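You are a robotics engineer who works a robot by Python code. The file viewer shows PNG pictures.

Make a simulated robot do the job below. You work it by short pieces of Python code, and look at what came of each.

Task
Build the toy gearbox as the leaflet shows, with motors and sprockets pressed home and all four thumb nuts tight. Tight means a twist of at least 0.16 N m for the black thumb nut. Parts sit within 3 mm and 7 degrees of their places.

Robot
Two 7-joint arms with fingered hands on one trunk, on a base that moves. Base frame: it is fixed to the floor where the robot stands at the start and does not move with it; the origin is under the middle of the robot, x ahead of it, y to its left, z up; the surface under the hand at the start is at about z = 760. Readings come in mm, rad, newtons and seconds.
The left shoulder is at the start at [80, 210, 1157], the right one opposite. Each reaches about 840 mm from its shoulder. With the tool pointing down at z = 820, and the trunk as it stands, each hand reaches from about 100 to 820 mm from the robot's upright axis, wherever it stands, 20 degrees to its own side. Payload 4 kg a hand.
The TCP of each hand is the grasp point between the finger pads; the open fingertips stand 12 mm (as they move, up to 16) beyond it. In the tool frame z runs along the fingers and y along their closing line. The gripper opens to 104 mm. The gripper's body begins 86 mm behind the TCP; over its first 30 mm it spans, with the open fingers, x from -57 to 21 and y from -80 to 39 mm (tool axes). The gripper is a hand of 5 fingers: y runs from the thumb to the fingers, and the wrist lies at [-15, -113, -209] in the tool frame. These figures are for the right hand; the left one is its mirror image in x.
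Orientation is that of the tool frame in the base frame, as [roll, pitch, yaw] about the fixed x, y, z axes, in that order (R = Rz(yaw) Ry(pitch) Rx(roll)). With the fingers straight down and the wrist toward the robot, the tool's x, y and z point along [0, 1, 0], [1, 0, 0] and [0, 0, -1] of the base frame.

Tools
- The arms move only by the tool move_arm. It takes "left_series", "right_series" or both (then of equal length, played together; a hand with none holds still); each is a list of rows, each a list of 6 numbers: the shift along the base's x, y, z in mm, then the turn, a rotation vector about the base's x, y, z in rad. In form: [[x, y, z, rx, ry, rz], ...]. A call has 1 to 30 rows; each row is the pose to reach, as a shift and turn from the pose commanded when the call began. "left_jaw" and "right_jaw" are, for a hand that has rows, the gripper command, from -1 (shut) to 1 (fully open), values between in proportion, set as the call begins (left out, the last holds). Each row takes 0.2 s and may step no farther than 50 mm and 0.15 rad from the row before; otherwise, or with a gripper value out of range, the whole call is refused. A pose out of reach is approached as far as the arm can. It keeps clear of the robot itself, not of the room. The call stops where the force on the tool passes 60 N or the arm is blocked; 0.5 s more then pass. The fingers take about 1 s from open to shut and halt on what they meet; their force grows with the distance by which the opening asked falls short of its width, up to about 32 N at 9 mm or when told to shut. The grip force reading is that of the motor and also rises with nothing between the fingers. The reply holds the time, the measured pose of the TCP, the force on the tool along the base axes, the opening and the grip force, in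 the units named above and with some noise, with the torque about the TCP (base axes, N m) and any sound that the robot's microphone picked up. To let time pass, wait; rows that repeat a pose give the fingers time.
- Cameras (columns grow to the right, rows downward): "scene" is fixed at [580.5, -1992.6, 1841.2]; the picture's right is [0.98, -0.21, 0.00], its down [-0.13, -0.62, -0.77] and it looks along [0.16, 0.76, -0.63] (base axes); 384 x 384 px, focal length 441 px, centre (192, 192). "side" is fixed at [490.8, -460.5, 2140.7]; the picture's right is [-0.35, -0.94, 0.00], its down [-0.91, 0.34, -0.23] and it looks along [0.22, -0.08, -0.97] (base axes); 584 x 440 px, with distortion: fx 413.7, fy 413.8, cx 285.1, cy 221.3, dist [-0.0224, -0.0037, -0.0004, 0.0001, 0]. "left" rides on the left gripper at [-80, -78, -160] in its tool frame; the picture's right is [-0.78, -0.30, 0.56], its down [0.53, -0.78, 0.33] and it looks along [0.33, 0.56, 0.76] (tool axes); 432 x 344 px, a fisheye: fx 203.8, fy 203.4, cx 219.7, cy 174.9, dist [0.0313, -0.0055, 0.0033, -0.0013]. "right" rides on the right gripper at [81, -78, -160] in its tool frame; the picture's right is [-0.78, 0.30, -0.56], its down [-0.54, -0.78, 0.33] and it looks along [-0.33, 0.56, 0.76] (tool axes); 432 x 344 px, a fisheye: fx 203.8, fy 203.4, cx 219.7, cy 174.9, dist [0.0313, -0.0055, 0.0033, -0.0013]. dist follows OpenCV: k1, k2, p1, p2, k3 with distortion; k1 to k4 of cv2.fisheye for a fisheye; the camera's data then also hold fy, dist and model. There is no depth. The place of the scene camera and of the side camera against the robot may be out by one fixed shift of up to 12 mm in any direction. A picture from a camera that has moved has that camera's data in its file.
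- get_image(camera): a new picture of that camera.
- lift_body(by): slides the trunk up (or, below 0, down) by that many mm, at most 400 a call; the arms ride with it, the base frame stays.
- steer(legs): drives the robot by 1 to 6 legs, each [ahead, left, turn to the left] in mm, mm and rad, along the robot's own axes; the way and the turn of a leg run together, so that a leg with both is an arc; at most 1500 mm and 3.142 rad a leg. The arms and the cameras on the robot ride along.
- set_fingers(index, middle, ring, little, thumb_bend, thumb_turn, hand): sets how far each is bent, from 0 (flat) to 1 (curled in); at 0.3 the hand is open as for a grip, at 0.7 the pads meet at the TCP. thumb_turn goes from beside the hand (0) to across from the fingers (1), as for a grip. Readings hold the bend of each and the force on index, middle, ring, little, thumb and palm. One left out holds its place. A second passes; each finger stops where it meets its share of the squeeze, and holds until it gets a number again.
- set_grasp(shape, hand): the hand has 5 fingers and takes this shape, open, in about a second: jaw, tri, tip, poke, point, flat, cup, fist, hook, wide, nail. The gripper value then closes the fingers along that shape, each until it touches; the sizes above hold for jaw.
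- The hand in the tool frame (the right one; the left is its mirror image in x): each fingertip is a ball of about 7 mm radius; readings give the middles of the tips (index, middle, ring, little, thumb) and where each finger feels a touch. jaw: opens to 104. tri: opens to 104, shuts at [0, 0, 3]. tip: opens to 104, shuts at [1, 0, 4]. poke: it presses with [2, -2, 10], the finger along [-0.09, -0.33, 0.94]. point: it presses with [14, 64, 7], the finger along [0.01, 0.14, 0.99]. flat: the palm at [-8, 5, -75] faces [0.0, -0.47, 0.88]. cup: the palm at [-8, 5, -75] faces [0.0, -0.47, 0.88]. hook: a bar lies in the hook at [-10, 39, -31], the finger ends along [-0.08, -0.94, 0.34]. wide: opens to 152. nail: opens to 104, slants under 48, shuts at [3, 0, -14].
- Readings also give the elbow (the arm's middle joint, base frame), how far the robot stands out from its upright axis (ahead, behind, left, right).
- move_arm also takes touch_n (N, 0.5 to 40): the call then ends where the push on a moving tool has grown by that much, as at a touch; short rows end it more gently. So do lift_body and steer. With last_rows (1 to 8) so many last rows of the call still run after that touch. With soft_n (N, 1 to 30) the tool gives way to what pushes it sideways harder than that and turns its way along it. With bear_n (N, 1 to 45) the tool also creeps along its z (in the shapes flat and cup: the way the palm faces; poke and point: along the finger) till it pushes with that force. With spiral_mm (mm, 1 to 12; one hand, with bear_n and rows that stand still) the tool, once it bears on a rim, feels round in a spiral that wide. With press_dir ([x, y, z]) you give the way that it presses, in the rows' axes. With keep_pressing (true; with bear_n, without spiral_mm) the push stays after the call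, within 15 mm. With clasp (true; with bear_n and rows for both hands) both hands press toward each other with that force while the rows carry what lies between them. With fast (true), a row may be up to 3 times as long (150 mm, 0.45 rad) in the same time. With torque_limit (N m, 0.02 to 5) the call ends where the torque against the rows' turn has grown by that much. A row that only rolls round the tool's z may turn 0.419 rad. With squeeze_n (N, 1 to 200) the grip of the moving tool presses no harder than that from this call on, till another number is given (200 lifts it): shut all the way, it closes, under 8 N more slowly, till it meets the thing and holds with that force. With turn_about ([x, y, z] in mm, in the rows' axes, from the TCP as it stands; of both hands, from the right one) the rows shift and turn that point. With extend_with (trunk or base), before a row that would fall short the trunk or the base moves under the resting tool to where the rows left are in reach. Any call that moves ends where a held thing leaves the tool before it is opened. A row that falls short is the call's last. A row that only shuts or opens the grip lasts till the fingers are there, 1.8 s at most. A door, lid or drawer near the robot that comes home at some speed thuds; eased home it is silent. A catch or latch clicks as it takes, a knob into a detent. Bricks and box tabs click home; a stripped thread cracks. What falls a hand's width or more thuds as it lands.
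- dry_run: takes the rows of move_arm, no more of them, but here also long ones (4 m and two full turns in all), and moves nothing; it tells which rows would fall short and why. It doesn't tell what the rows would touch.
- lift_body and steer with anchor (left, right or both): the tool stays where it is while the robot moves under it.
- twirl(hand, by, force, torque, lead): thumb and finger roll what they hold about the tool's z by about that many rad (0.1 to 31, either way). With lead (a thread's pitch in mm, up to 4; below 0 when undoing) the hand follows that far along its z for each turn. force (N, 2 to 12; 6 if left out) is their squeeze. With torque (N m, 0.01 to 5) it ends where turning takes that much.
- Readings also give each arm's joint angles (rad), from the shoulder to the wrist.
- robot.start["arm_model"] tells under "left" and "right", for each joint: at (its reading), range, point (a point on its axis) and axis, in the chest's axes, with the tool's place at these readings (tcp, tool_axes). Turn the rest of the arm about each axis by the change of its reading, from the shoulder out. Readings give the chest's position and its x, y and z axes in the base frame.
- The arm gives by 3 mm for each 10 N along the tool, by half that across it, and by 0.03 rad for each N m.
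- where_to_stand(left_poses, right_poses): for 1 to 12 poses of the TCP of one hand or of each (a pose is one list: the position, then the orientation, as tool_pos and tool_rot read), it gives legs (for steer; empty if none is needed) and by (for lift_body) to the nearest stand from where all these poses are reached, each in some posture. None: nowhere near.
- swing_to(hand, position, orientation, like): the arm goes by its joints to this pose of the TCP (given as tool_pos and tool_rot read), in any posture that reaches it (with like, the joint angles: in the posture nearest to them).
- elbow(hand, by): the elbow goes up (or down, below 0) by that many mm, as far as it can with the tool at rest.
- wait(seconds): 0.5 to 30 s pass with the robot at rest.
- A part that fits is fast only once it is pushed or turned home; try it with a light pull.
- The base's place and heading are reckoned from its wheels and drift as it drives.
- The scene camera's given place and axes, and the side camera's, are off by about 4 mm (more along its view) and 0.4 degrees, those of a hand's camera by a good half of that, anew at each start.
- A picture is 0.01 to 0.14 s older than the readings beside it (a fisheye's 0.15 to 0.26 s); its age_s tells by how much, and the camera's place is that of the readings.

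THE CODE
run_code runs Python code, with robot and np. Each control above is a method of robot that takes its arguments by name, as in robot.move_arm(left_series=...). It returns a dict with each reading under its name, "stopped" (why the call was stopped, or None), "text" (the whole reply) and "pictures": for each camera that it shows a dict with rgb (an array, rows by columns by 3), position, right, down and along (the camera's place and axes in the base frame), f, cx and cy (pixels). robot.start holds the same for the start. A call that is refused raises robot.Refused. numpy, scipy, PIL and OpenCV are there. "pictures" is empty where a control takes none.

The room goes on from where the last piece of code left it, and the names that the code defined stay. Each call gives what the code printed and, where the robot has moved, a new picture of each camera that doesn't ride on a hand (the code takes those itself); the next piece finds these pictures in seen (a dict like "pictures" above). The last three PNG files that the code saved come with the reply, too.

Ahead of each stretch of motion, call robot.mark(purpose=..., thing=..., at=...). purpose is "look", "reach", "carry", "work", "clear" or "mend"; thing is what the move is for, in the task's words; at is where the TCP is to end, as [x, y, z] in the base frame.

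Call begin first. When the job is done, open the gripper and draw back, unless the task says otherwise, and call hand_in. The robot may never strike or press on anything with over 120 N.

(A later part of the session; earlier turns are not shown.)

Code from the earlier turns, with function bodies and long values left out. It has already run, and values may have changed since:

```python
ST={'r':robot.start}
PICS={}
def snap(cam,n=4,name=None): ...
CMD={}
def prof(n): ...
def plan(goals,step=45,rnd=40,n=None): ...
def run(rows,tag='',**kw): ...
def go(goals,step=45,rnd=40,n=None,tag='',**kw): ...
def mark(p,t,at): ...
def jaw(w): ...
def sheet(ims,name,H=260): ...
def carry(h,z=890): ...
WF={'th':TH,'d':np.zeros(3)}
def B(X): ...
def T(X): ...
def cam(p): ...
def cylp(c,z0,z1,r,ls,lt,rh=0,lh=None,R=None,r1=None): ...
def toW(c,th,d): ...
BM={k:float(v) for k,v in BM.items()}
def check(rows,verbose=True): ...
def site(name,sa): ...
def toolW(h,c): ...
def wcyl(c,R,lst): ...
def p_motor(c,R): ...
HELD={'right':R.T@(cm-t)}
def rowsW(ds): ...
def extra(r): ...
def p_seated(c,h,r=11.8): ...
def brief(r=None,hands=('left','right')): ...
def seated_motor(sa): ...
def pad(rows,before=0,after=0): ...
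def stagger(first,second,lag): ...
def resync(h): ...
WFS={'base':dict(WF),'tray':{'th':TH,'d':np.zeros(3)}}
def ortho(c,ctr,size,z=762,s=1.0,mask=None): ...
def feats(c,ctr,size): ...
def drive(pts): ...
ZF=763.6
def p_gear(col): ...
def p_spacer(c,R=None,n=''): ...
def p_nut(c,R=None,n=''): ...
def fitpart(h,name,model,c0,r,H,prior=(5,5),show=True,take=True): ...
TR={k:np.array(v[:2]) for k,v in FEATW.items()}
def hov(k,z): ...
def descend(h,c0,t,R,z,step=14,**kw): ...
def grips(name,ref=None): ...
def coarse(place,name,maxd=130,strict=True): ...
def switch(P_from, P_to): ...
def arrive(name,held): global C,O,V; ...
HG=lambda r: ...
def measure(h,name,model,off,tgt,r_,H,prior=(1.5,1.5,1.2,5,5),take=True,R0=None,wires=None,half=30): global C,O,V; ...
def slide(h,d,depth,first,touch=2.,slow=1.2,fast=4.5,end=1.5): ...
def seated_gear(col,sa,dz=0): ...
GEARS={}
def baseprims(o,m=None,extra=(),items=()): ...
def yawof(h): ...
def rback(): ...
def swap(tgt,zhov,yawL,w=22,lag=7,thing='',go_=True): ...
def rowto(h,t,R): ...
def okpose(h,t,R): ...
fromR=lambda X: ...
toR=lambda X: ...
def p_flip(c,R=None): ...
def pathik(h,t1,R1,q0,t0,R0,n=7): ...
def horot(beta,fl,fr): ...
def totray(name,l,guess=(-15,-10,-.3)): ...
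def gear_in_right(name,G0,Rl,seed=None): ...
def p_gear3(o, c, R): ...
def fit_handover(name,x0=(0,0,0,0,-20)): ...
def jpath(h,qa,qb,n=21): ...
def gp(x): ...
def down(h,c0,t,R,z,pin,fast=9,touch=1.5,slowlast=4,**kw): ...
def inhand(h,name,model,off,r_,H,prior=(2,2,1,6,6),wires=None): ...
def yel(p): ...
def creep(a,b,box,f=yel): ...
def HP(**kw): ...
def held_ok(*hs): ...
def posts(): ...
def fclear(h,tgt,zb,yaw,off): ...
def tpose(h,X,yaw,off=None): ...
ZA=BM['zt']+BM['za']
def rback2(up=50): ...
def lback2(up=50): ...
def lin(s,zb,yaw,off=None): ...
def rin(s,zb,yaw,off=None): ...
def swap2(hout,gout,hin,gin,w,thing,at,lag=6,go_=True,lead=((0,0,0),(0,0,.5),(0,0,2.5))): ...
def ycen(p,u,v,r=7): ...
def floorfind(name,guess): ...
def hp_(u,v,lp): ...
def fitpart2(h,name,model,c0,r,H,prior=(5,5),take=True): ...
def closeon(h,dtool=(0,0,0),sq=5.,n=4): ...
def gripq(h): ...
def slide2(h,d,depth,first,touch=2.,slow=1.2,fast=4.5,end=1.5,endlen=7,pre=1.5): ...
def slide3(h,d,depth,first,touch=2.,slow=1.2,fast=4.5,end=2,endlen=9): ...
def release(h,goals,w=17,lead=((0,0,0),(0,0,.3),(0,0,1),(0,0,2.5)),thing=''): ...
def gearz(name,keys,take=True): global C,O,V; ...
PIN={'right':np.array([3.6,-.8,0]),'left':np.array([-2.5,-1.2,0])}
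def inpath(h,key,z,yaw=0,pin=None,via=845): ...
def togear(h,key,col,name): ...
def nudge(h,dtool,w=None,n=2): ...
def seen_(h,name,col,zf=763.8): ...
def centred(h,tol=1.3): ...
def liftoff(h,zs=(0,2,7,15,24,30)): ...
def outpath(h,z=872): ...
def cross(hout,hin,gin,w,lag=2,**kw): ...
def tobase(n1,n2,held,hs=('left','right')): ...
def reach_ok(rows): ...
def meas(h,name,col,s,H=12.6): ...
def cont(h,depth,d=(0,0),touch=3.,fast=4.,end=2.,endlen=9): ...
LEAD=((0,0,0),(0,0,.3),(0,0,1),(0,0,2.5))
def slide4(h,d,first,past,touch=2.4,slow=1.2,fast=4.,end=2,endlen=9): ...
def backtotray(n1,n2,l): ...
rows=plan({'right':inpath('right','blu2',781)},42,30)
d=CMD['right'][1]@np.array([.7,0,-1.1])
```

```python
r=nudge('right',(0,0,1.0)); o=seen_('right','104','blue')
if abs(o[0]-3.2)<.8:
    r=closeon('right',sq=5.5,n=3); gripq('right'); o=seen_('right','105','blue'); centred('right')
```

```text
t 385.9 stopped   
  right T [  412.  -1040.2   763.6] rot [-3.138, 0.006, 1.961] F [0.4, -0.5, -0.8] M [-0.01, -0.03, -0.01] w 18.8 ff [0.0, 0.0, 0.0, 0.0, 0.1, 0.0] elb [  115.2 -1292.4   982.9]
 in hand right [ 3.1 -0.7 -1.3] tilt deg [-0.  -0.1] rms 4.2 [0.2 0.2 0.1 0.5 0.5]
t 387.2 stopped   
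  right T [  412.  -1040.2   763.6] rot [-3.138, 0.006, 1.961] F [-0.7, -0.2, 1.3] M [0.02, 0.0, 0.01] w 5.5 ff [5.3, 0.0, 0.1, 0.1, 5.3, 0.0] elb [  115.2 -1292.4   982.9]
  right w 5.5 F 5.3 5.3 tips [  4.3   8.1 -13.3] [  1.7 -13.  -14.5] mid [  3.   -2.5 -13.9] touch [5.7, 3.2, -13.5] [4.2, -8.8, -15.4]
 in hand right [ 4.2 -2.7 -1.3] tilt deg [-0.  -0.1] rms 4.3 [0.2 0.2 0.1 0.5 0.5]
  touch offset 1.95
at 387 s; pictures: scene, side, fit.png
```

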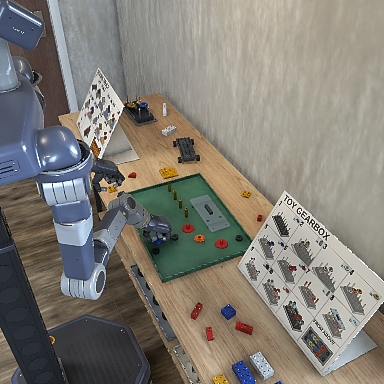

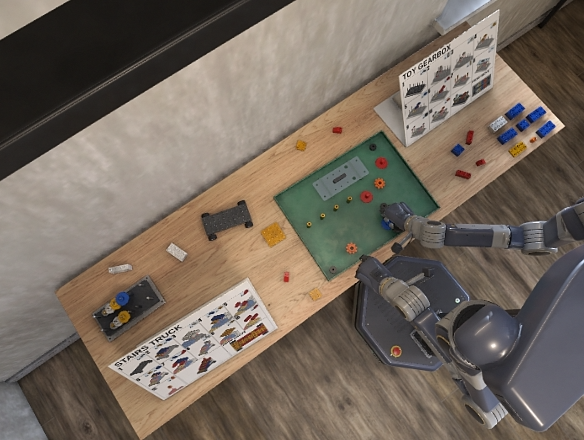

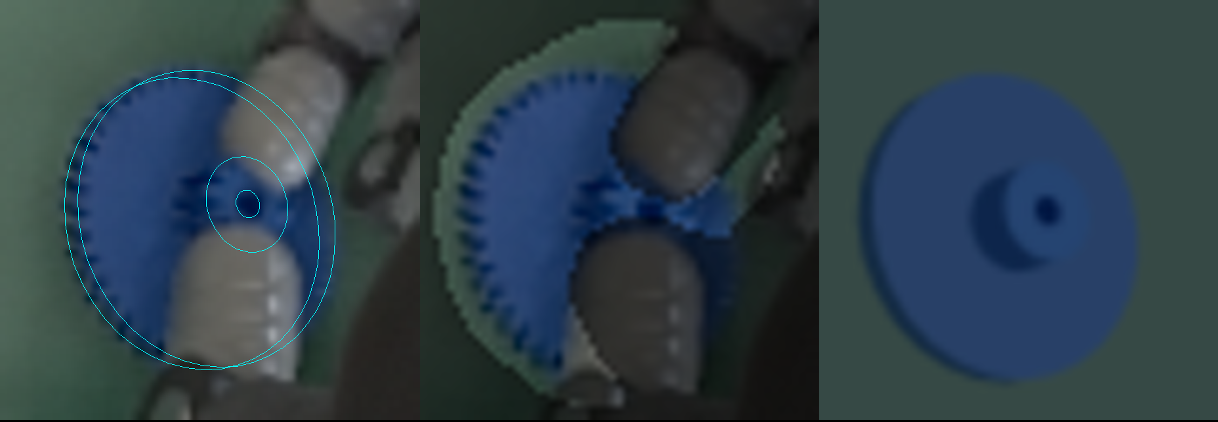

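```python
d=CMD['right'][1]@np.array([2.0,-.5,0.]); r=run({'right':[np.zeros(6),np.zeros(6),np.r_[d,0,0,0],np.r_[d,0,0,0]]},right_jaw=jaw(15)); brief(hands=('right',)); gripq('right'); print(T(CMD['right'][0])); o=seen_('right','106','blue')
```

```text
t 389.0 stopped   
  right T [  410.8 -1037.2   761.8] rot [-3.14, 0.005, 1.962] F [0.7, -0.8, -0.7] M [-0.05, -0.01, 0.03] w 15.3 ff [0.2, 0.1, 0.0, 0.1, 0.0, 0.0] elb [  118.8 -1288.1   983.6]
  right w 15.3 F 0.2 0.0 tips [  2.6  15.7 -14.2] [  2.1 -16.  -15.3] mid [  2.4  -0.2 -14.8] touch None None
[  412.1 -1038.1   761.5]
 in hand right [ 2.1 -1.4 -2.9] tilt deg [-0.  -0.1] rms 4.4 [0.2 0.2 0.1 0.5 0.5]
at 389 s; pictures: scene, side, fit.png
```

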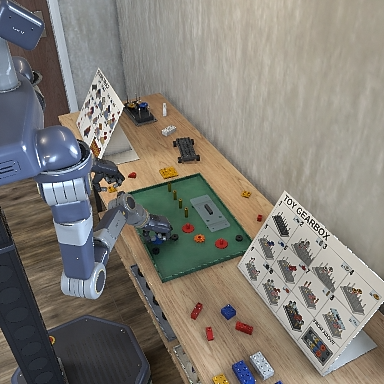

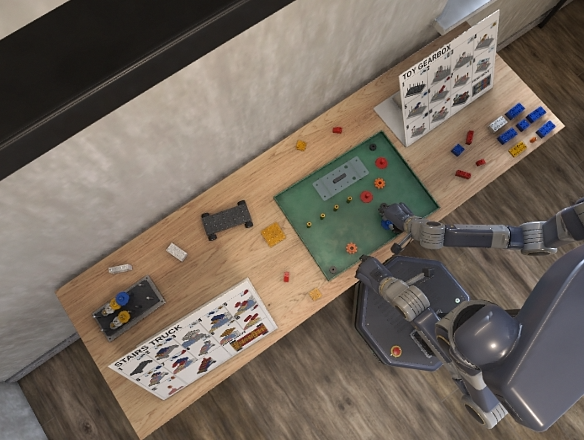

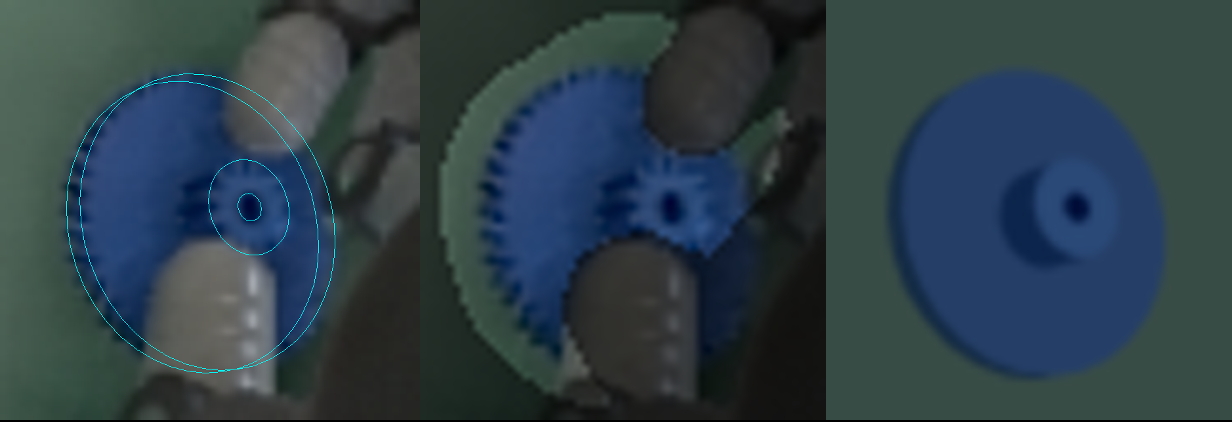

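```python
r=closeon('right',sq=5.5,n=3); gripq('right'); o=seen_('right','107','blue')
if centred('right'):
    mark('carry','blue gear',carry('right')[0]); ok=liftoff('right'); snap('right',4,'r108'); o,ims=inhand('right','108',p_gear('blue'),(2.6,-1,-2.8),21.3,12.6,prior=(3,3,.2,3,3)); HELD['right']=o; sheet(ims,'fit.png',420)
```

```text
t 390.3 stopped   
  right T [  410.8 -1037.7   761.8] rot [-3.14, 0.006, 1.961] F [0.0, 0.0, 0.8] M [0.02, 0.01, 0.01] w 7.1 ff [4.5, 0.0, 0.0, 0.1, 4.1, 0.0] elb [  115.7 -1293.1   983.7]
  right w 7.1 F 4.5 4.1 tips [  3.8   9.3 -14. ] [  3.  -12.9 -15.8] mid [  3.4  -1.8 -14.9] touch [2.3, 4.7, -12.1] [2.5, -7.0, -14.4]
 in hand right [ 2.5 -0.8 -2.8] tilt deg [-0.  -0.1] rms 4.0 [0.2 0.2 0.1 0.5 0.5]
  touch offset -1.0
  right w 5.8 F 2.7 2.7 tips [  4.    9.2 -13.3] [  2.9 -12.9 -15.6] mid [  3.5  -1.9 -14.4] touch [3.1, 4.2, -13.2] [2.6, -6.7, -14.5]
 held [('right', 5.8, 2.7, 2.7)]
  touch offset -0.6
 in hand right [ 3.1 -1.4 -2.8] tilt deg [ 0.3 -1.9] rms 4.1 [0.3 0.3 0.2 2.4 2.3]
at 392 s; pictures: scene, side, fit.png
```

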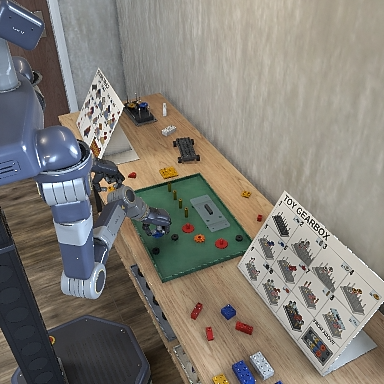

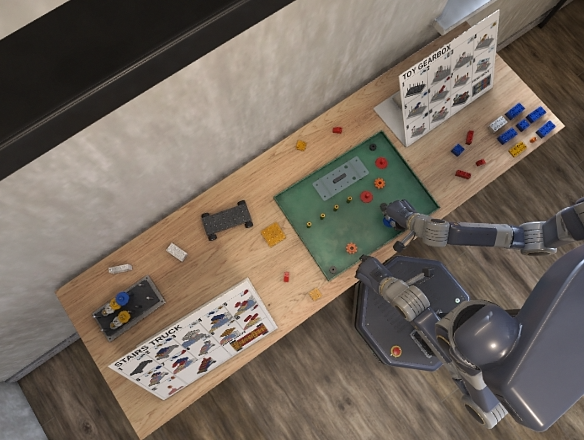

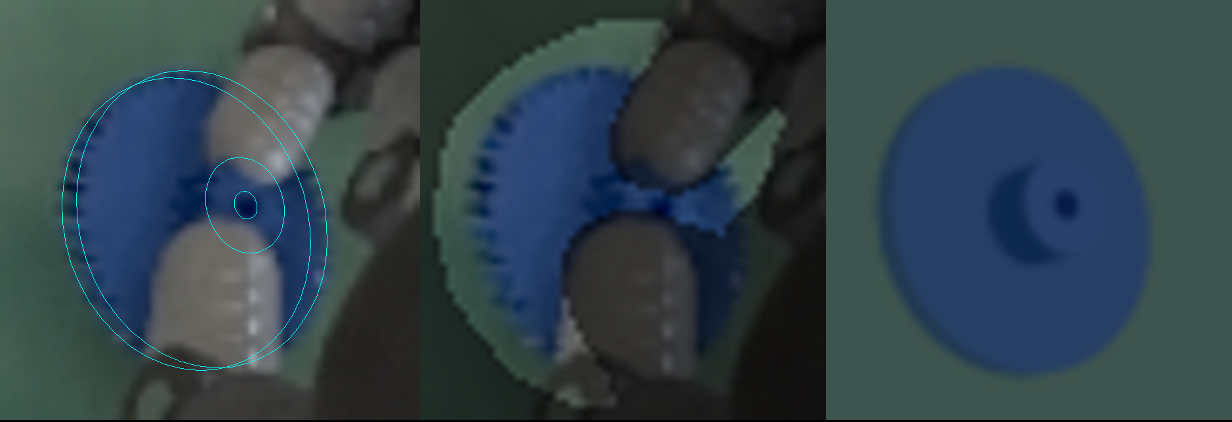

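```python
PIN={'right':np.array([2.6,-1.2,0]),'left':np.array([-2.3,-1.2,0])}
mark('reach','red gear',hov('red2',762))
r=cross('right','left',inpath('left','red2',790),None); held_ok('right')
c0,t,R,ims=fitpart2('left','109',p_gear('red'),[*TR['red2'],ZF],21.5,22.5); sheet(ims,'fit.png',520)
```

```text
lag 3 43
t 396.4 stopped   
  left T [  599.6 -1142.8   790.4] rot [-3.138, 0.001, 1.96] F [0.4, 0.5, -0.1] M [-0.01, -0.03, 0.0] w 20.1 ff [0.1, 0.1, 0.1, 0.0, 0.0, 0.1] elb [ 276.3 -913.6 1040.4]
  right T [  327.  -1255.5   888.5] rot [3.139, -0.003, 1.999] F [-0.6, -0.2, -0.2] M [0.0, 0.02, 0.02] w 5.8 ff [2.7, 0.1, 0.1, 0.0, 2.7, 0.1] elb [   21.4 -1507.2  1124.8]
 held [('right', 5.8, 2.7, 2.7)]
 part left [  596.5 -1151.8   763.6] in tool [-9.  -2.9 26.1] tool z 789.6 rms 3.2
at 396 s; pictures: scene, side, fit.png
```

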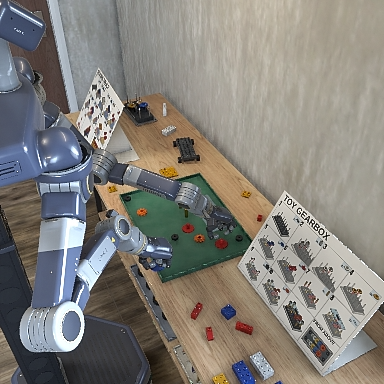

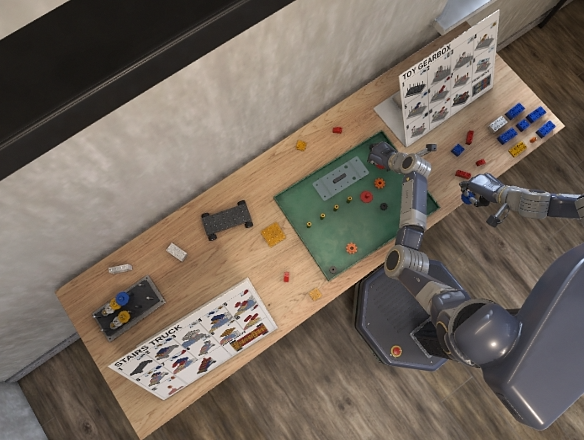

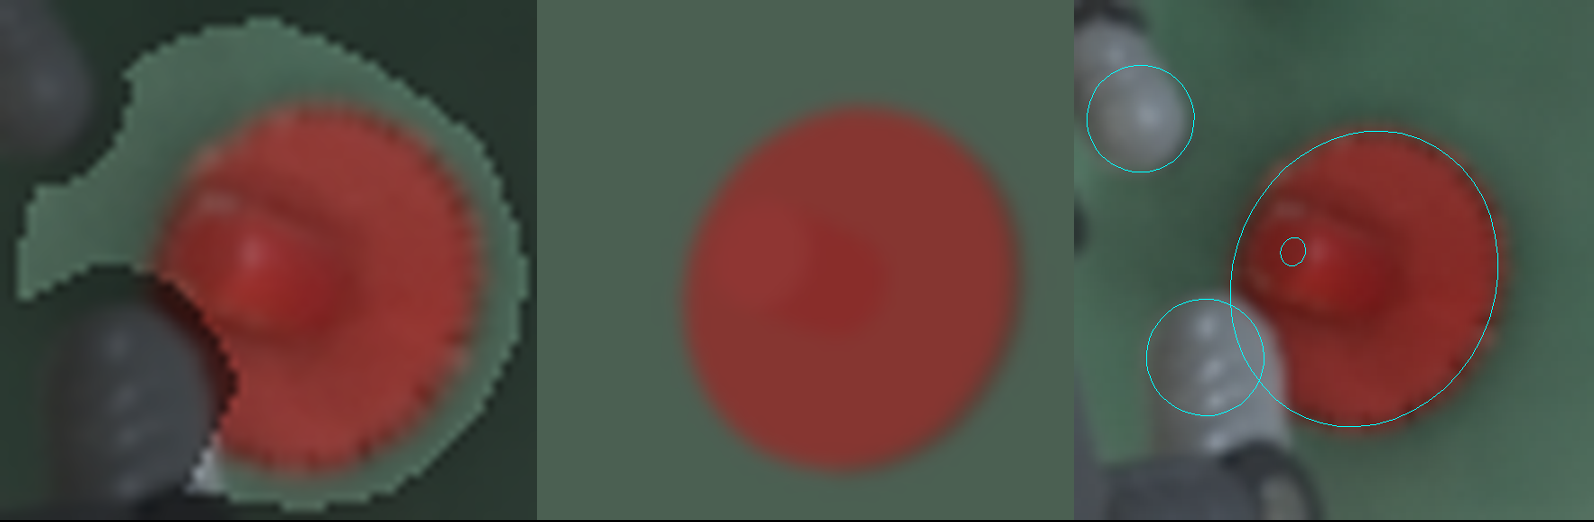

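```python
def p_red(c,R=None,n=''): return cylp(c,0,4,21.7,n+'gs',n+'gt',R=R)+cylp(c,4,HRED,6,n+'ps',n+'pt',R=R)
HRED=26.
_pg=p_gear
def p_gear(col): return p_red if col=='red' else _pg(col)
def seen2(h,name,model,r_,H,zf=763.8,wires=None):
    snap(h,4,h[0]+name); c=toW(cam(PICS[h[0]+name]),WF['th'],WF['d']); zz=toolW(h,c)[0]
    o,ims=inhand(h,name,model,(PIN[h][0],-1,zz[2]-zf),r_,H,prior=(3,3,.1,.5,.5),wires=wires); sheet(ims,'fit.png',420); return o
def down2(h,c0,t,R,z,pin,step=9):
    d=np.array([c0[0],c0[1],z])-(t+R@pin); D=-d[2]; n=int(np.ceil(D/step))+2; u=prof(n)
    r=run({h:rowsW([[d[0]*min(1,2.2*k),d[1]*min(1,2.2*k),-D*k] for k in u])}); brief(hands=(h,)); gripq(h); return r
r=down2('left',c0,t,R,764.5,PIN['left']); o=seen2('left','110',p_red,21.5,HRED,wires=[(21.5,4),(6,4),(6,HRED)])
```

```text
t 397.8 stopped   
  left T [  595.5 -1149.9   764.6] rot [-3.138, -0.001, 1.96] F [0.3, -0.5, -0.3] M [0.0, -0.01, 0.02] w 20.1 ff [0.1, 0.0, 0.0, 0.1, 0.0, 0.0] elb [ 277.1 -921.7 1042.8]
  left w 20.1 F 0.1 0.0 tips [ -3.   16.5 -13.7] [ -1.7 -18.  -15.2] mid [ -2.4  -0.8 -14.4] touch None None
 in hand left [-3.1 -0.5  0.4] tilt deg [ 0. -0.] rms 4.1 [0.3 0.3 0.1 0.5 0.5]
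at 398 s; pictures: scene, side, fit.png
```

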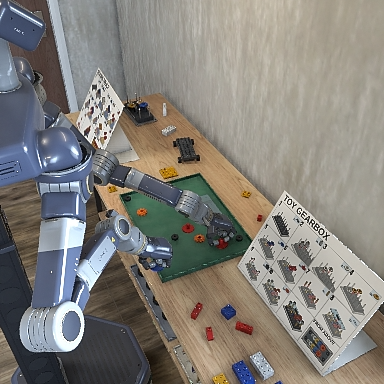

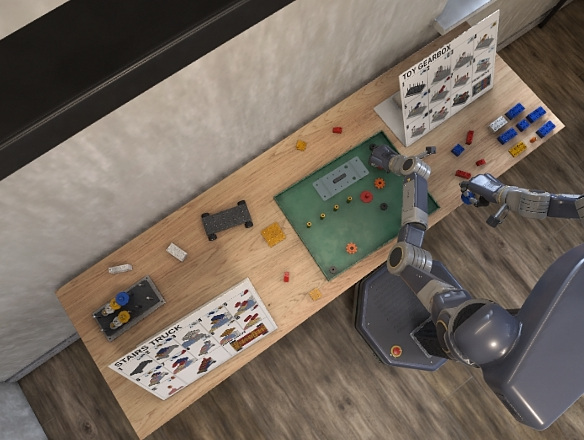

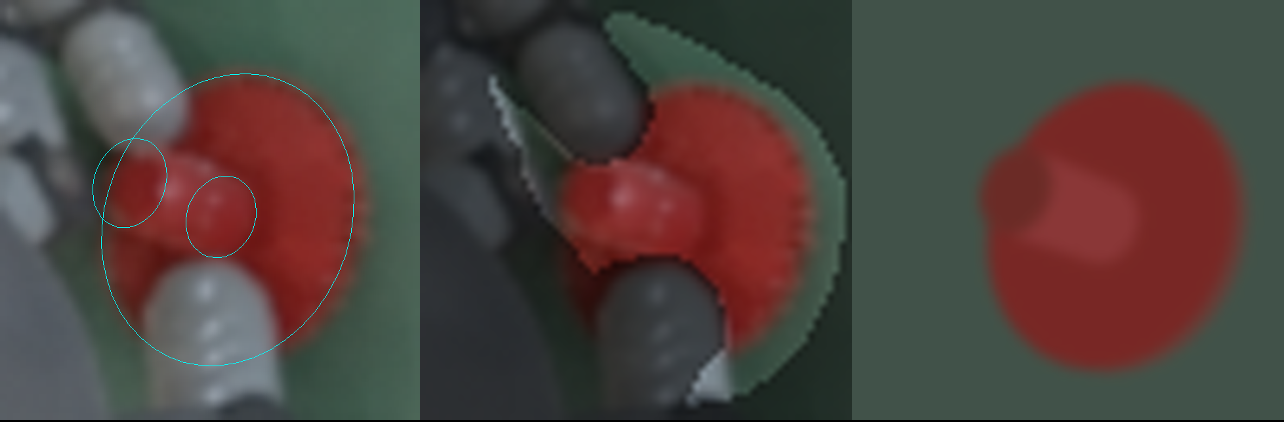

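```python
HRED=24.5
r=closeon('left',sq=5.5,n=3); gripq('left'); WR=[(21.5,4),(6,4),(6,HRED)]
if centred('left'):
    mark('carry','red gear',carry('left')[0]); ok=liftoff('left'); snap('left',4,'l111'); o,ims=inhand('left','111',p_red,(-3.1,-2,.4),21.5,HRED,prior=(3,3,.3,4,4),wires=WR); HELD['left']=o; sheet(ims,'fit.png',420)
gripq('right')
```

```text
t 399.5 stopped   
  left T [  595.6 -1150.    764.7] rot [-3.138, -0.001, 1.96] F [0.1, -0.7, -0.3] M [-0.02, 0.0, 0.02] w 6.8 ff [4.4, 0.0, 0.0, 0.0, 4.4, 0.0] elb [ 277.1 -921.7 1042.8]
  left w 6.8 F 4.4 4.4 tips [ -4.2   9.6 -12.8] [ -2.6 -13.3 -14.8] mid [ -3.4  -1.9 -13.8] touch [-3.9, 4.4, -13.2] [-3.2, -6.5, -15.1]
  touch offset -0.15
  left w 6.8 F 4.5 4.4 tips [ -3.4   9.5 -13.5] [ -2.6 -13.3 -14.8] mid [ -3.   -1.9 -14.2] touch [-2.7, 4.8, -13.3] [-2.9, -6.6, -14.6]
 held [('left', 6.8, 4.5, 4.4)]
  touch offset 0.2
 in hand left [-3.  -2.5  0.5] tilt deg [ 2.4 -0.4] rms 3.8 [0.5 0.4 0.3 2.6 3.1]
  right w 5.9 F 2.9 2.8 tips [  3.1   8.3 -12.8] [  3.1 -13.6 -14.3] mid [  3.1  -2.6 -13.6] touch [3.1, 5.0, -12.6] [1.8, -6.2, -14.1]
at 401 s; pictures: scene, side, fit.png
```

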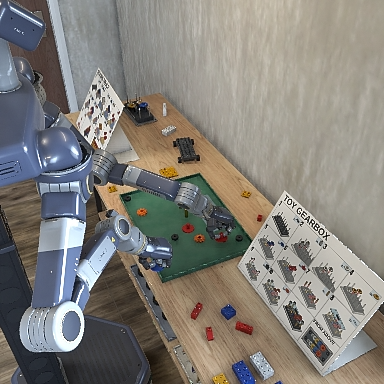

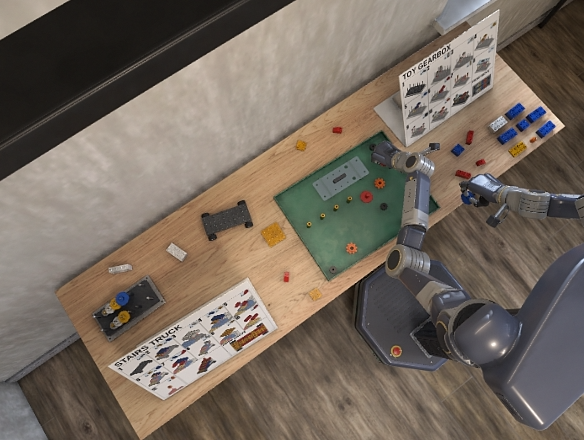

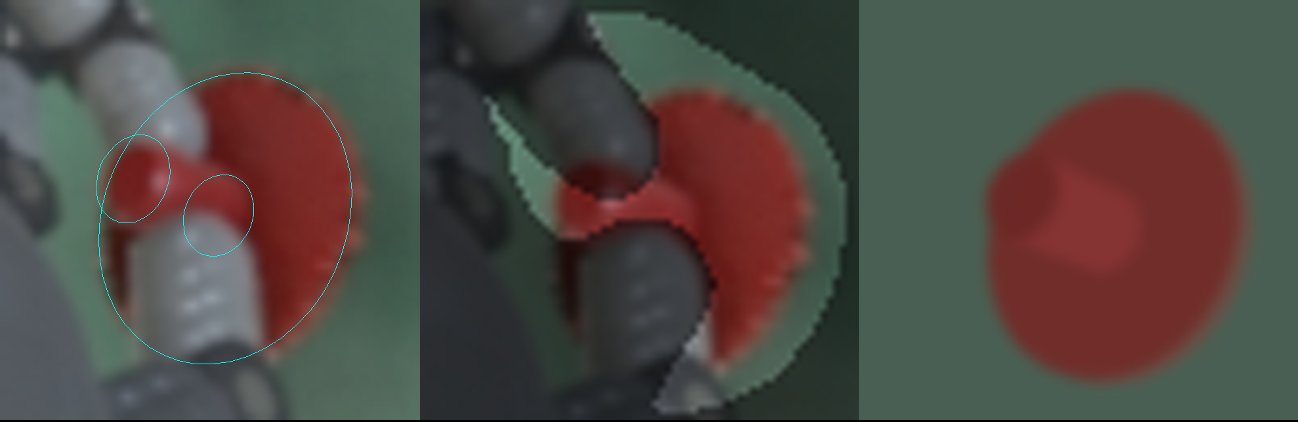

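```python
r=go({'left':outpath('left')},step=42,rnd=30); held_ok('left','right')
mark('carry','blue gear',B([655,-188,850]))
tobase('112','113',HP(left=(21.7,25),right=(21.3,13)))
s=site('blue',-1)
for yw in(-120,-125,-130,-135): print(yw,fclear('right',s,BM['zt']+24.7,yw,HELD['right']))
rows=plan({'right':rin(s,ZA+6,-128)},42,30); check(rows); print(reach_ok(rows))
```

```text
held [('left', 6.8, 5.0, 5.0), ('right', 5.9, 2.8, 2.8)]
t 410.4 None  odo [26.1 26. ] -0.2 w 6.9 6.6
 held [('left', 6.9, 4.8, 4.9), ('right', 6.6, 2.9, 3.1)]
 coarse 44 of 151 scale 0.9925 shift [17.5  1.8] dth 1.31
 robot at [51.4 37.8] -2.6
t 414.0 None  odo [491.  313.9] -73.9 w 6.8 6.7
 held [('left', 6.8, 4.6, 4.6), ('right', 6.7, 3.0, 3.0)]
  left w 6.8 F 4.6 4.6 tips [ -4.3   9.1 -13.8] [ -3.4 -12.7 -15.4] mid [ -3.8  -1.8 -14.6] touch [-4.3, 5.1, -12.8] [-3.5, -6.9, -15.2]
  right w 6.7 F 3.0 3.0 tips [  4.1   9.4 -14.1] [  1.7 -12.1 -15.6] mid [  2.9  -1.3 -14.8] touch [2.9, 4.4, -13.2] [2.2, -6.1, -14.8]
 coarse 688 of 1134 scale 1.005 shift [-9.5 -5.8] dth -1.56
 robot at [489.7 316.2] -72.4
 loc left [ 0.2 -0.1  0.4  0.7 -0.4  0.9] rms 6.5 sd [0.08, 0.23, 0.22]
 loc right [ 0.2  0.3 -0.9  0.   3.6 -1.1] rms 7.8 sd [0.1, 0.11, 0.12]
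[-0.4  0.9]
 robot [489.9 316.3] -72.4
-120 (np.float64(1.7), [7.0, 17.0, -31.0], [655.0, -214.0, 834.0])
-125 (np.float64(2.9), [7.0, 17.0, -31.0], [655.0, -214.0, 834.0])
-130 (np.float64(4.2), [7.0, 17.0, -31.0], [655.0, -214.0, 834.0])
-135 (np.float64(5.6), [7.0, 17.0, -31.0], [655.0, -214.0, 834.0])
right leaf/wall/table [ 44.6  91.5 168.5] ik 0.0 elbow [ 481.2  107.2 1045.8]
arm-arm 47
True
at 414 s; pictures: scene, side
```

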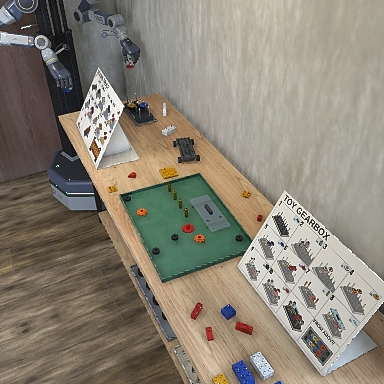

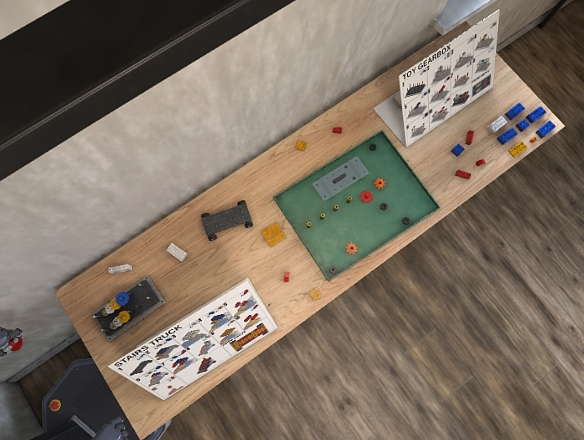

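```python
rows=plan({'right':rin(s,ZA+6,-131)},42,30); assert reach_ok(rows)
mark('carry','blue gear',tpose('right',[s[0],s[1],BM['zt']+24.7],-131)[0])
r=run(rows); brief(); held_ok('left','right')
cm,Rm,d=meas('right','114','blue',s)
```

```text
t 417.8 stopped   
  left T [767.9 114.3 888.5] rot [-3.14, 0.002, 0.708] F [-0.1, -0.9, -0.2] M [0.01, -0.02, 0.03] w 6.7 ff [4.3, 0.0, 0.0, 0.0, 4.3, 0.0] elb [ 650.2  514.6 1077. ]
  right T [ 651.7 -186.8  838.7] rot [-3.137, 0.003, -0.316] F [0.6, 0.4, 0.2] M [0.0, 0.01, -0.01] w 6.3 ff [3.3, 0.0, 0.0, 0.0, 3.3, 0.0] elb [ 484.5  101.9 1048.1]
 held [('left', 6.7, 4.3, 4.3), ('right', 6.3, 3.3, 3.3)]
 loc left [-2.9 -1.9  0.2  0.4  0.5  1.3] rms 6.0 sd [0.11, 0.33, 0.31]
 loc right [-1.6  1.1 -2.1 -2.2  3.3 -1.6] rms 7.9 sd [0.04, 0.04, 0.09]
 off target [-0.7  1.6  5.4] axis tilt deg [-3.2 -0.3] in tool [ 3.6 -2.2 -2.9] rms [9.6 6.5] sd [0.25, 0.16, 0.35]
at 418 s; pictures: scene, side, fit.png
```

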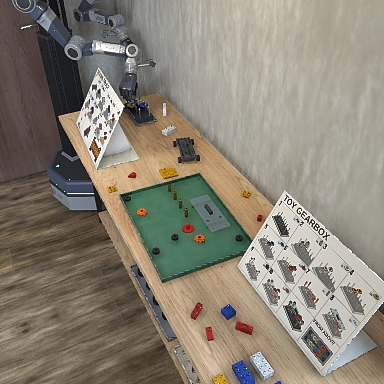

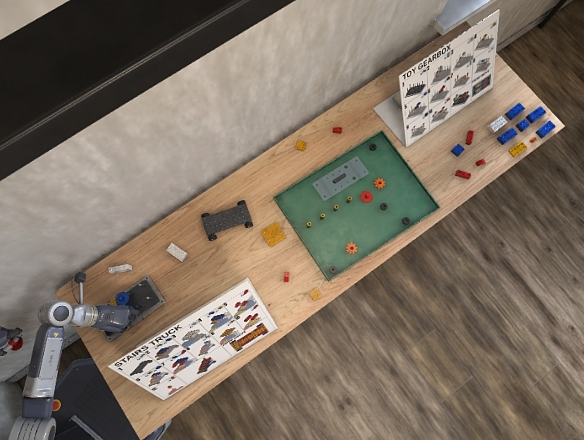

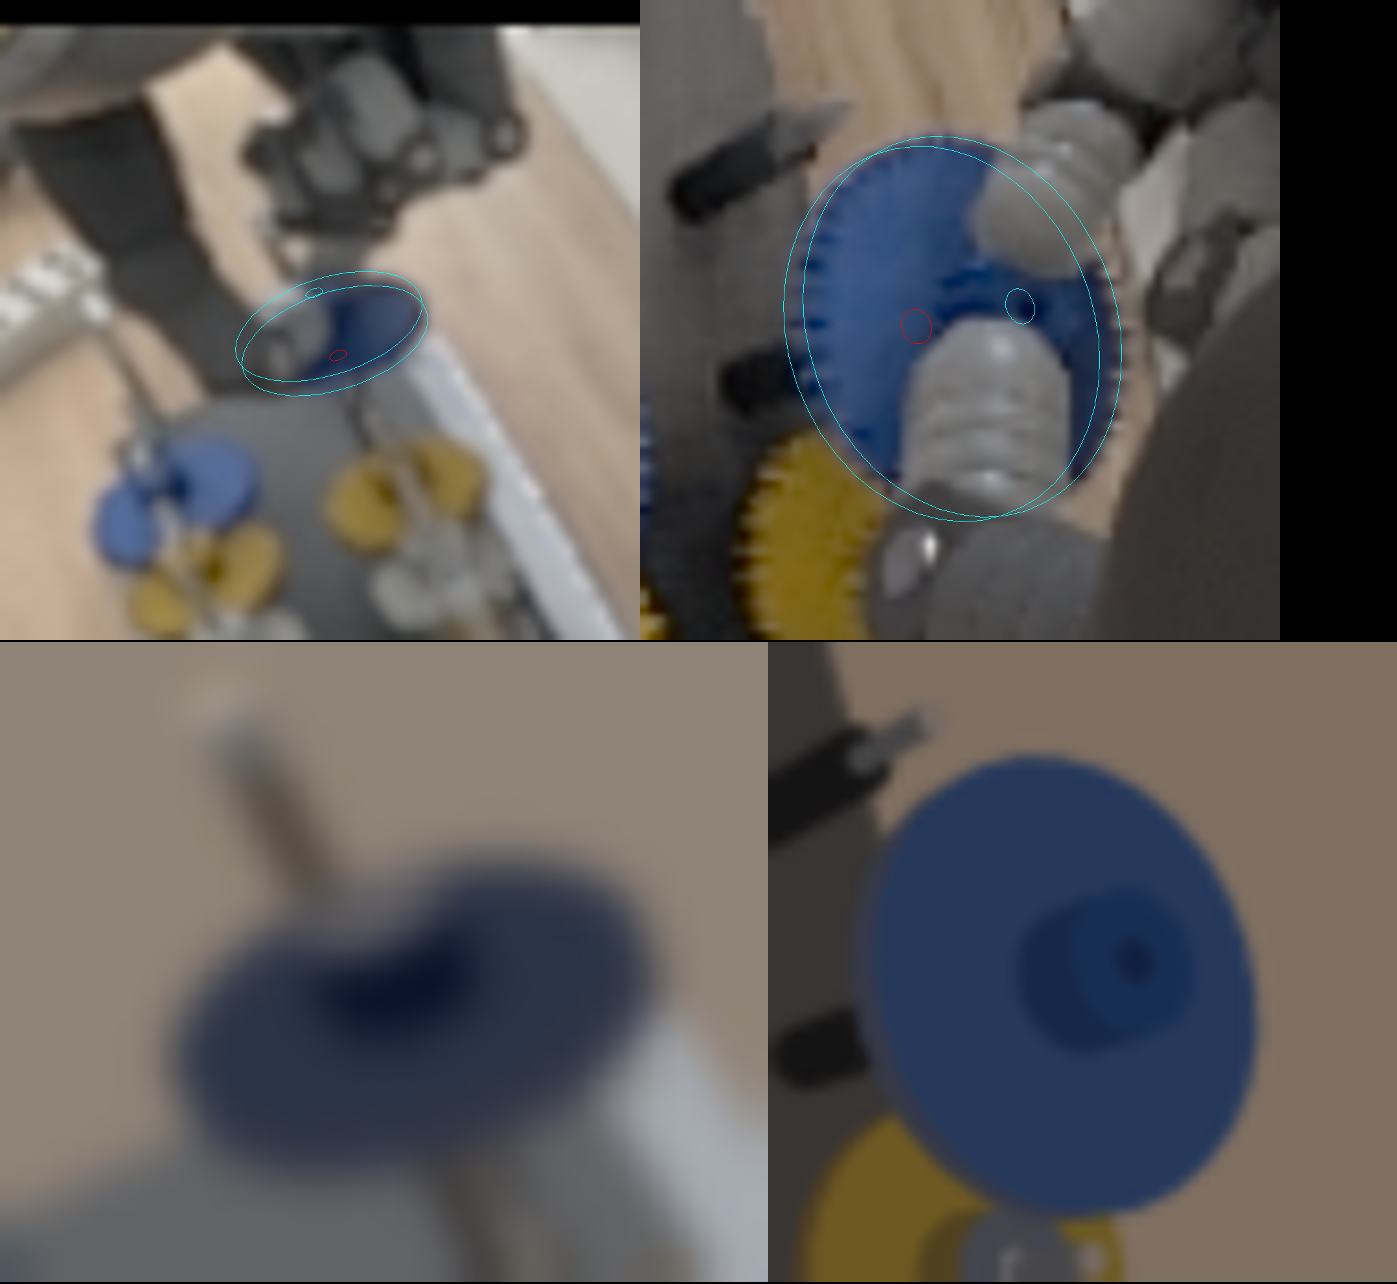

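```python
w=slide4('right',d[:2],5.4,21.5,touch=3.)
```

```text
t 420.6 stopped   
  right T [ 654.  -189.8  811. ] rot [-3.137, 0.003, -0.316] F [1.8, -0.1, 1.8] M [0.02, 0.01, 0.01] w 6.7 ff [3.6, 0.1, 0.0, 0.1, 4.4, 0.0] elb [ 486.3  101.  1052.5]
  went 27.7 past tip 22.3 of 21.5
  right w 6.7 F 3.6 4.4 tips [  4.1   9.4 -14.1] [  2.6 -12.8 -15.1] mid [  3.3  -1.7 -14.6] touch [1.5, 3.5, -12.0] [2.2, -8.3, -13.5]
at 421 s; pictures: scene, side
```

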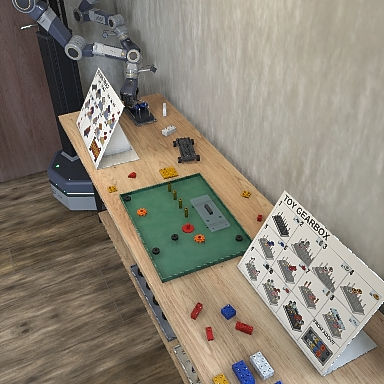

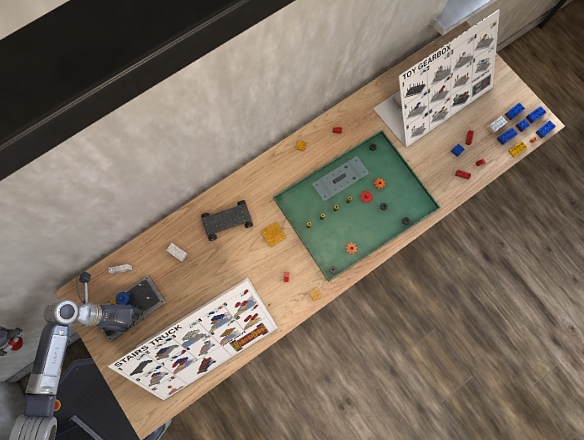

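```python
GEARS['blue',-1]=1.
s=site('red',1)
for yw in(-70,-60,-50): print(yw,fclear('left',s,BM['zt']+31.2,yw,HELD['left']))
r=swap2('right',rback2(),'left',lin(s,ZA+6,-55),19,'red gear',tpose('left',[s[0],s[1],BM['zt']+31.2],-55)[0],lead=LEAD); held_ok('left')
def measr(h,name,s):
    cm,Rm=measure(h,name,p_red,HELD[h],s+[0,0,BM['za']],21.7,HRED,prior=(1.5,1.5,.7,4,4),wires=[(21.7,0),(21.7,4),(6,HRED)],half=38)
    return cm,Rm,(s+[0,0,BM['za']])-cm
cm,Rm,d=measr('left','115',s)
```

```text
-70 (np.float64(5.0), [-4.0, -15.0, -20.0], [705.0, -188.0, 834.0])
-60 (np.float64(6.4), [-4.0, -15.0, -20.0], [705.0, -188.0, 834.0])
-50 (np.float64(8.2), [-4.0, -15.0, -20.0], [705.0, -188.0, 834.0])
lag 11 22
left leaf/wall/table [ 50.4  50.2 168.1] ik 0.0 elbow [ 735.3  175.  1014.8]
right leaf/wall/table [ 41.8  90.2 168.5] ik 0.0 elbow [  69.3  230.5 1118.6]
arm-arm 32
t 426.9 stopped   
  left T [ 710.5 -212.9  841.2] rot [-3.14, 0.0, 1.011] F [0.9, 0.3, -0.3] M [-0.02, 0.01, 0.0] w 6.7 ff [4.3, 0.0, 0.1, 0.0, 4.3, 0.0] elb [ 745.5  176.6 1013.3]
  right T [383.8 -11.6 891.7] rot [-3.14, -0.004, 0.706] F [0.6, 0.1, 0.9] M [0.03, -0.01, 0.03] w 20.0 ff [0.0, 0.0, 0.1, 0.0, 0.1, 0.0] elb [  64.5  227.5 1121.4]
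 held [('left', 6.7, 4.3, 4.3)]
 loc left [-0.4 -0.6 -1.7 -4.  -5.3  1.6] rms 6.4 sd [0.06, 0.05, 0.12]
 loc right [-0.6  0.1 -0.9 -2.1  0.1 -2.5] rms 7.5 sd [0.12, 0.11, 0.12]
 off target [-0.   0.5  5.2] axis tilt deg [ 0.9 -3.6] in tool [-4.  -2.8  0.7] rms [ 5.1 10.3] sd [0.32, 0.2, 0.3]
at 427 s; pictures: scene, side, fit.png
```

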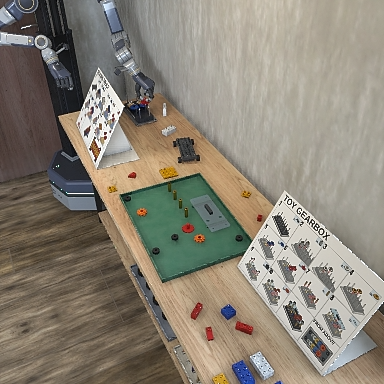

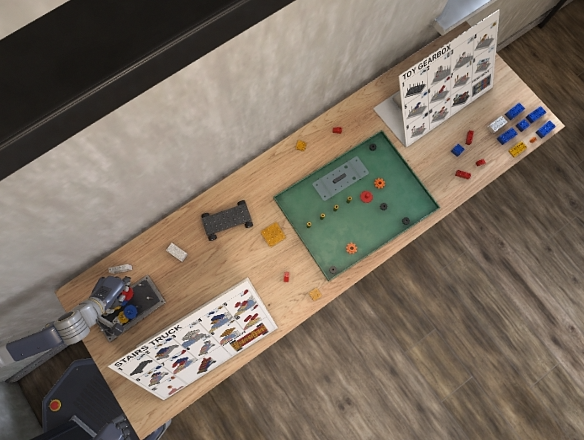

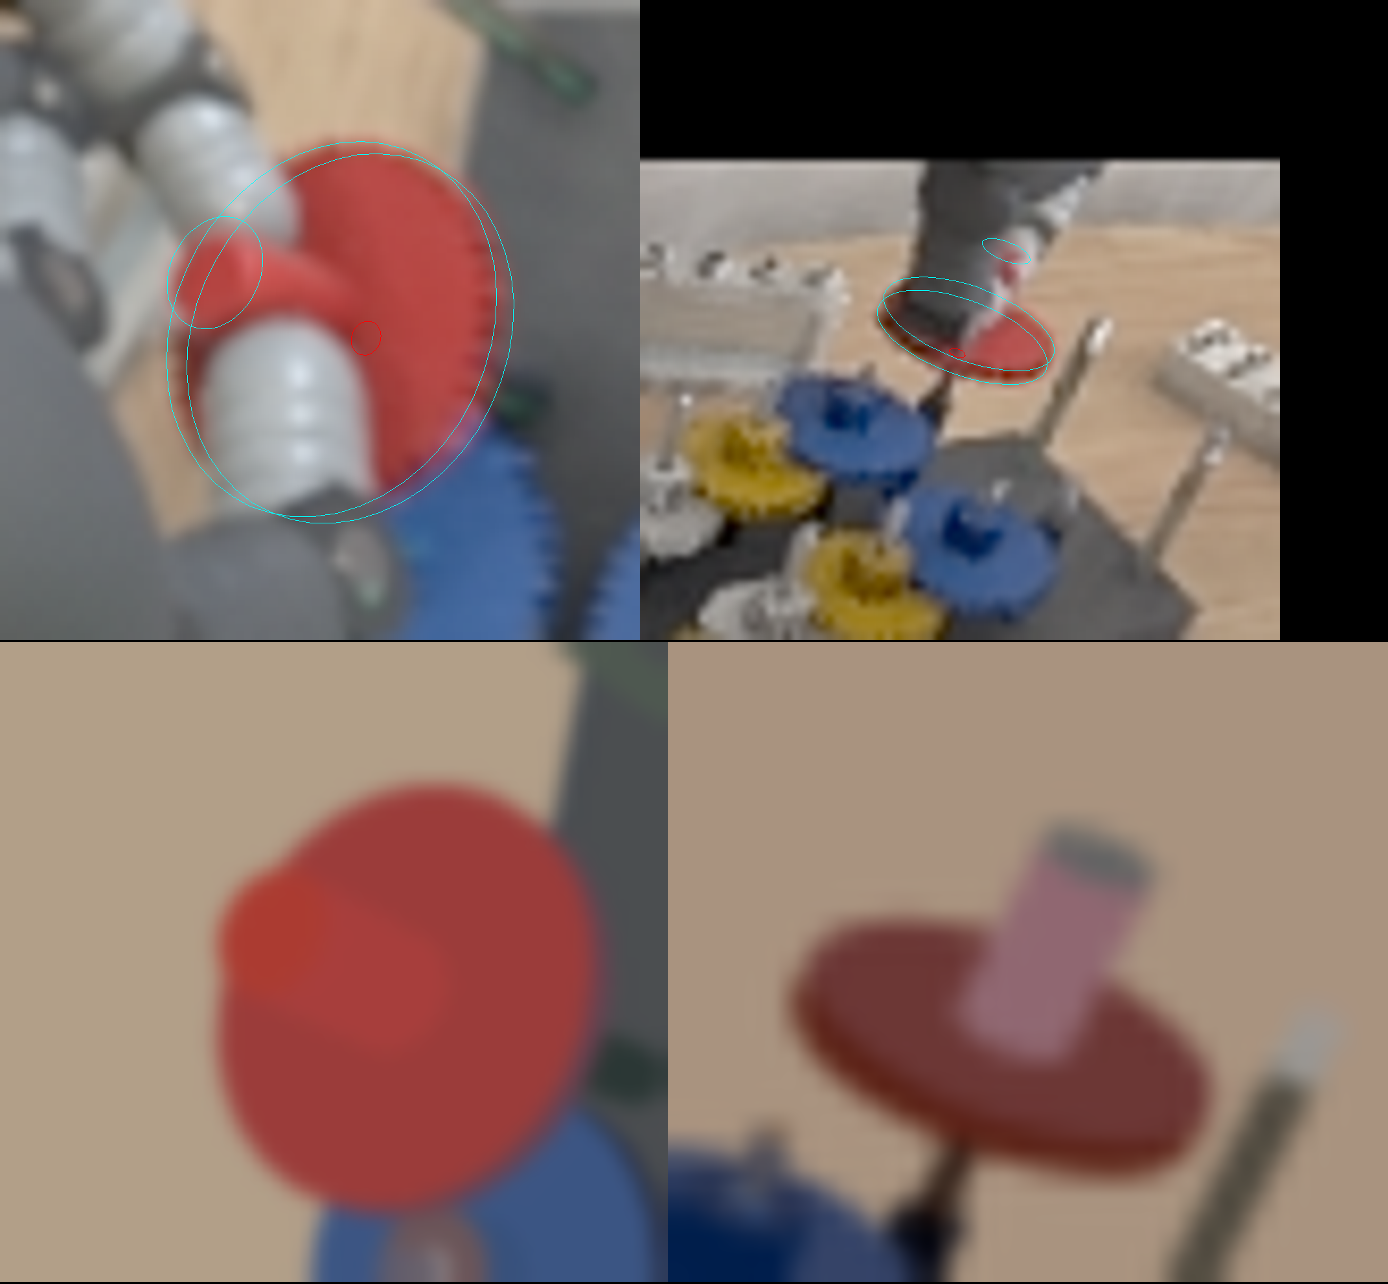

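```python
w=slide4('left',d[:2],5.2,15.2,touch=2.6)
```

```text
t 429.4 stopped   
  left T [ 709.8 -214.2  821.8] rot [3.141, 0.0, 1.011] F [0.9, -0.2, 0.7] M [0.01, -0.01, 0.03] w 6.7 ff [4.6, 0.1, 0.0, 0.1, 4.5, 0.0] elb [ 746.3  176.8 1010. ]
  went 19.4 past tip 14.2 of 15.2
  left w 6.7 F 4.6 4.5 tips [ -4.3   9.1 -13.8] [ -3.4 -12.7 -15.4] mid [ -3.8  -1.8 -14.6] touch [-4.4, 5.3, -13.3] [-3.6, -6.9, -14.7]
at 429 s; pictures: scene, side
```

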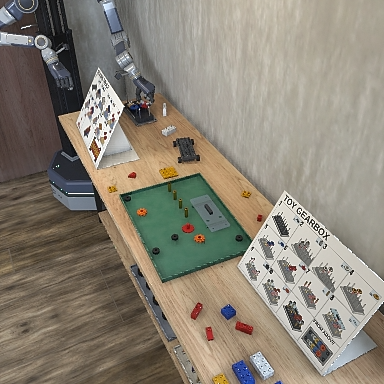

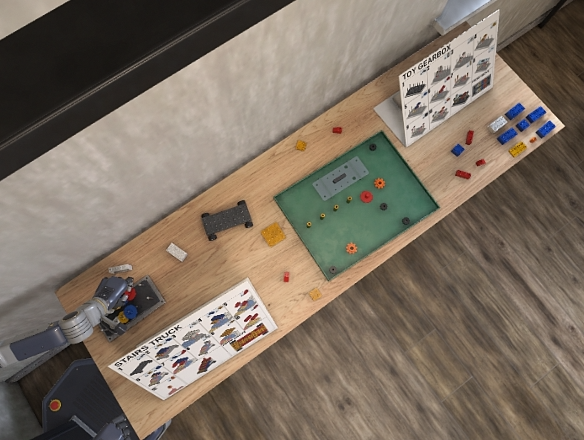

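```python
GEARS['red',1]=1.
r=release('left',lback2(),20,thing='red gear')
gearz('116',[('blue',-1),('blue',1),('red',1)])
```

```text
left leaf/wall/table [ 49.6  48.8 167.6] ik 0.0 elbow [ 650.   505.7 1065.9]
arm-arm 159
t 434.2 stopped   
  left T [766.7 111.3 890.1] rot [-3.14, 0.0, 0.71] F [-0.3, -0.3, -0.5] M [-0.02, -0.01, -0.03] w 19.7 ff [0.0, 0.1, 0.0, 0.0, 0.0, 0.0] elb [ 636.7  501.7 1067.8]
 loc left [-2.2  0.1  1.   0.1 -0.5 -0.1] rms 6.8 sd [0.09, 0.24, 0.21]
 loc right [-1.1  0.2 -1.1 -3.3 -0.2 -0.1] rms 7.9 sd [0.11, 0.11, 0.12]
   ('blue', -1) dz 1.1 sd [0.2]
   ('blue', 1) dz 1.0 sd [0.3]
   ('red', 1) dz -0.3 sd [0.3]
at 434 s; pictures: scene, side, fit.png
```

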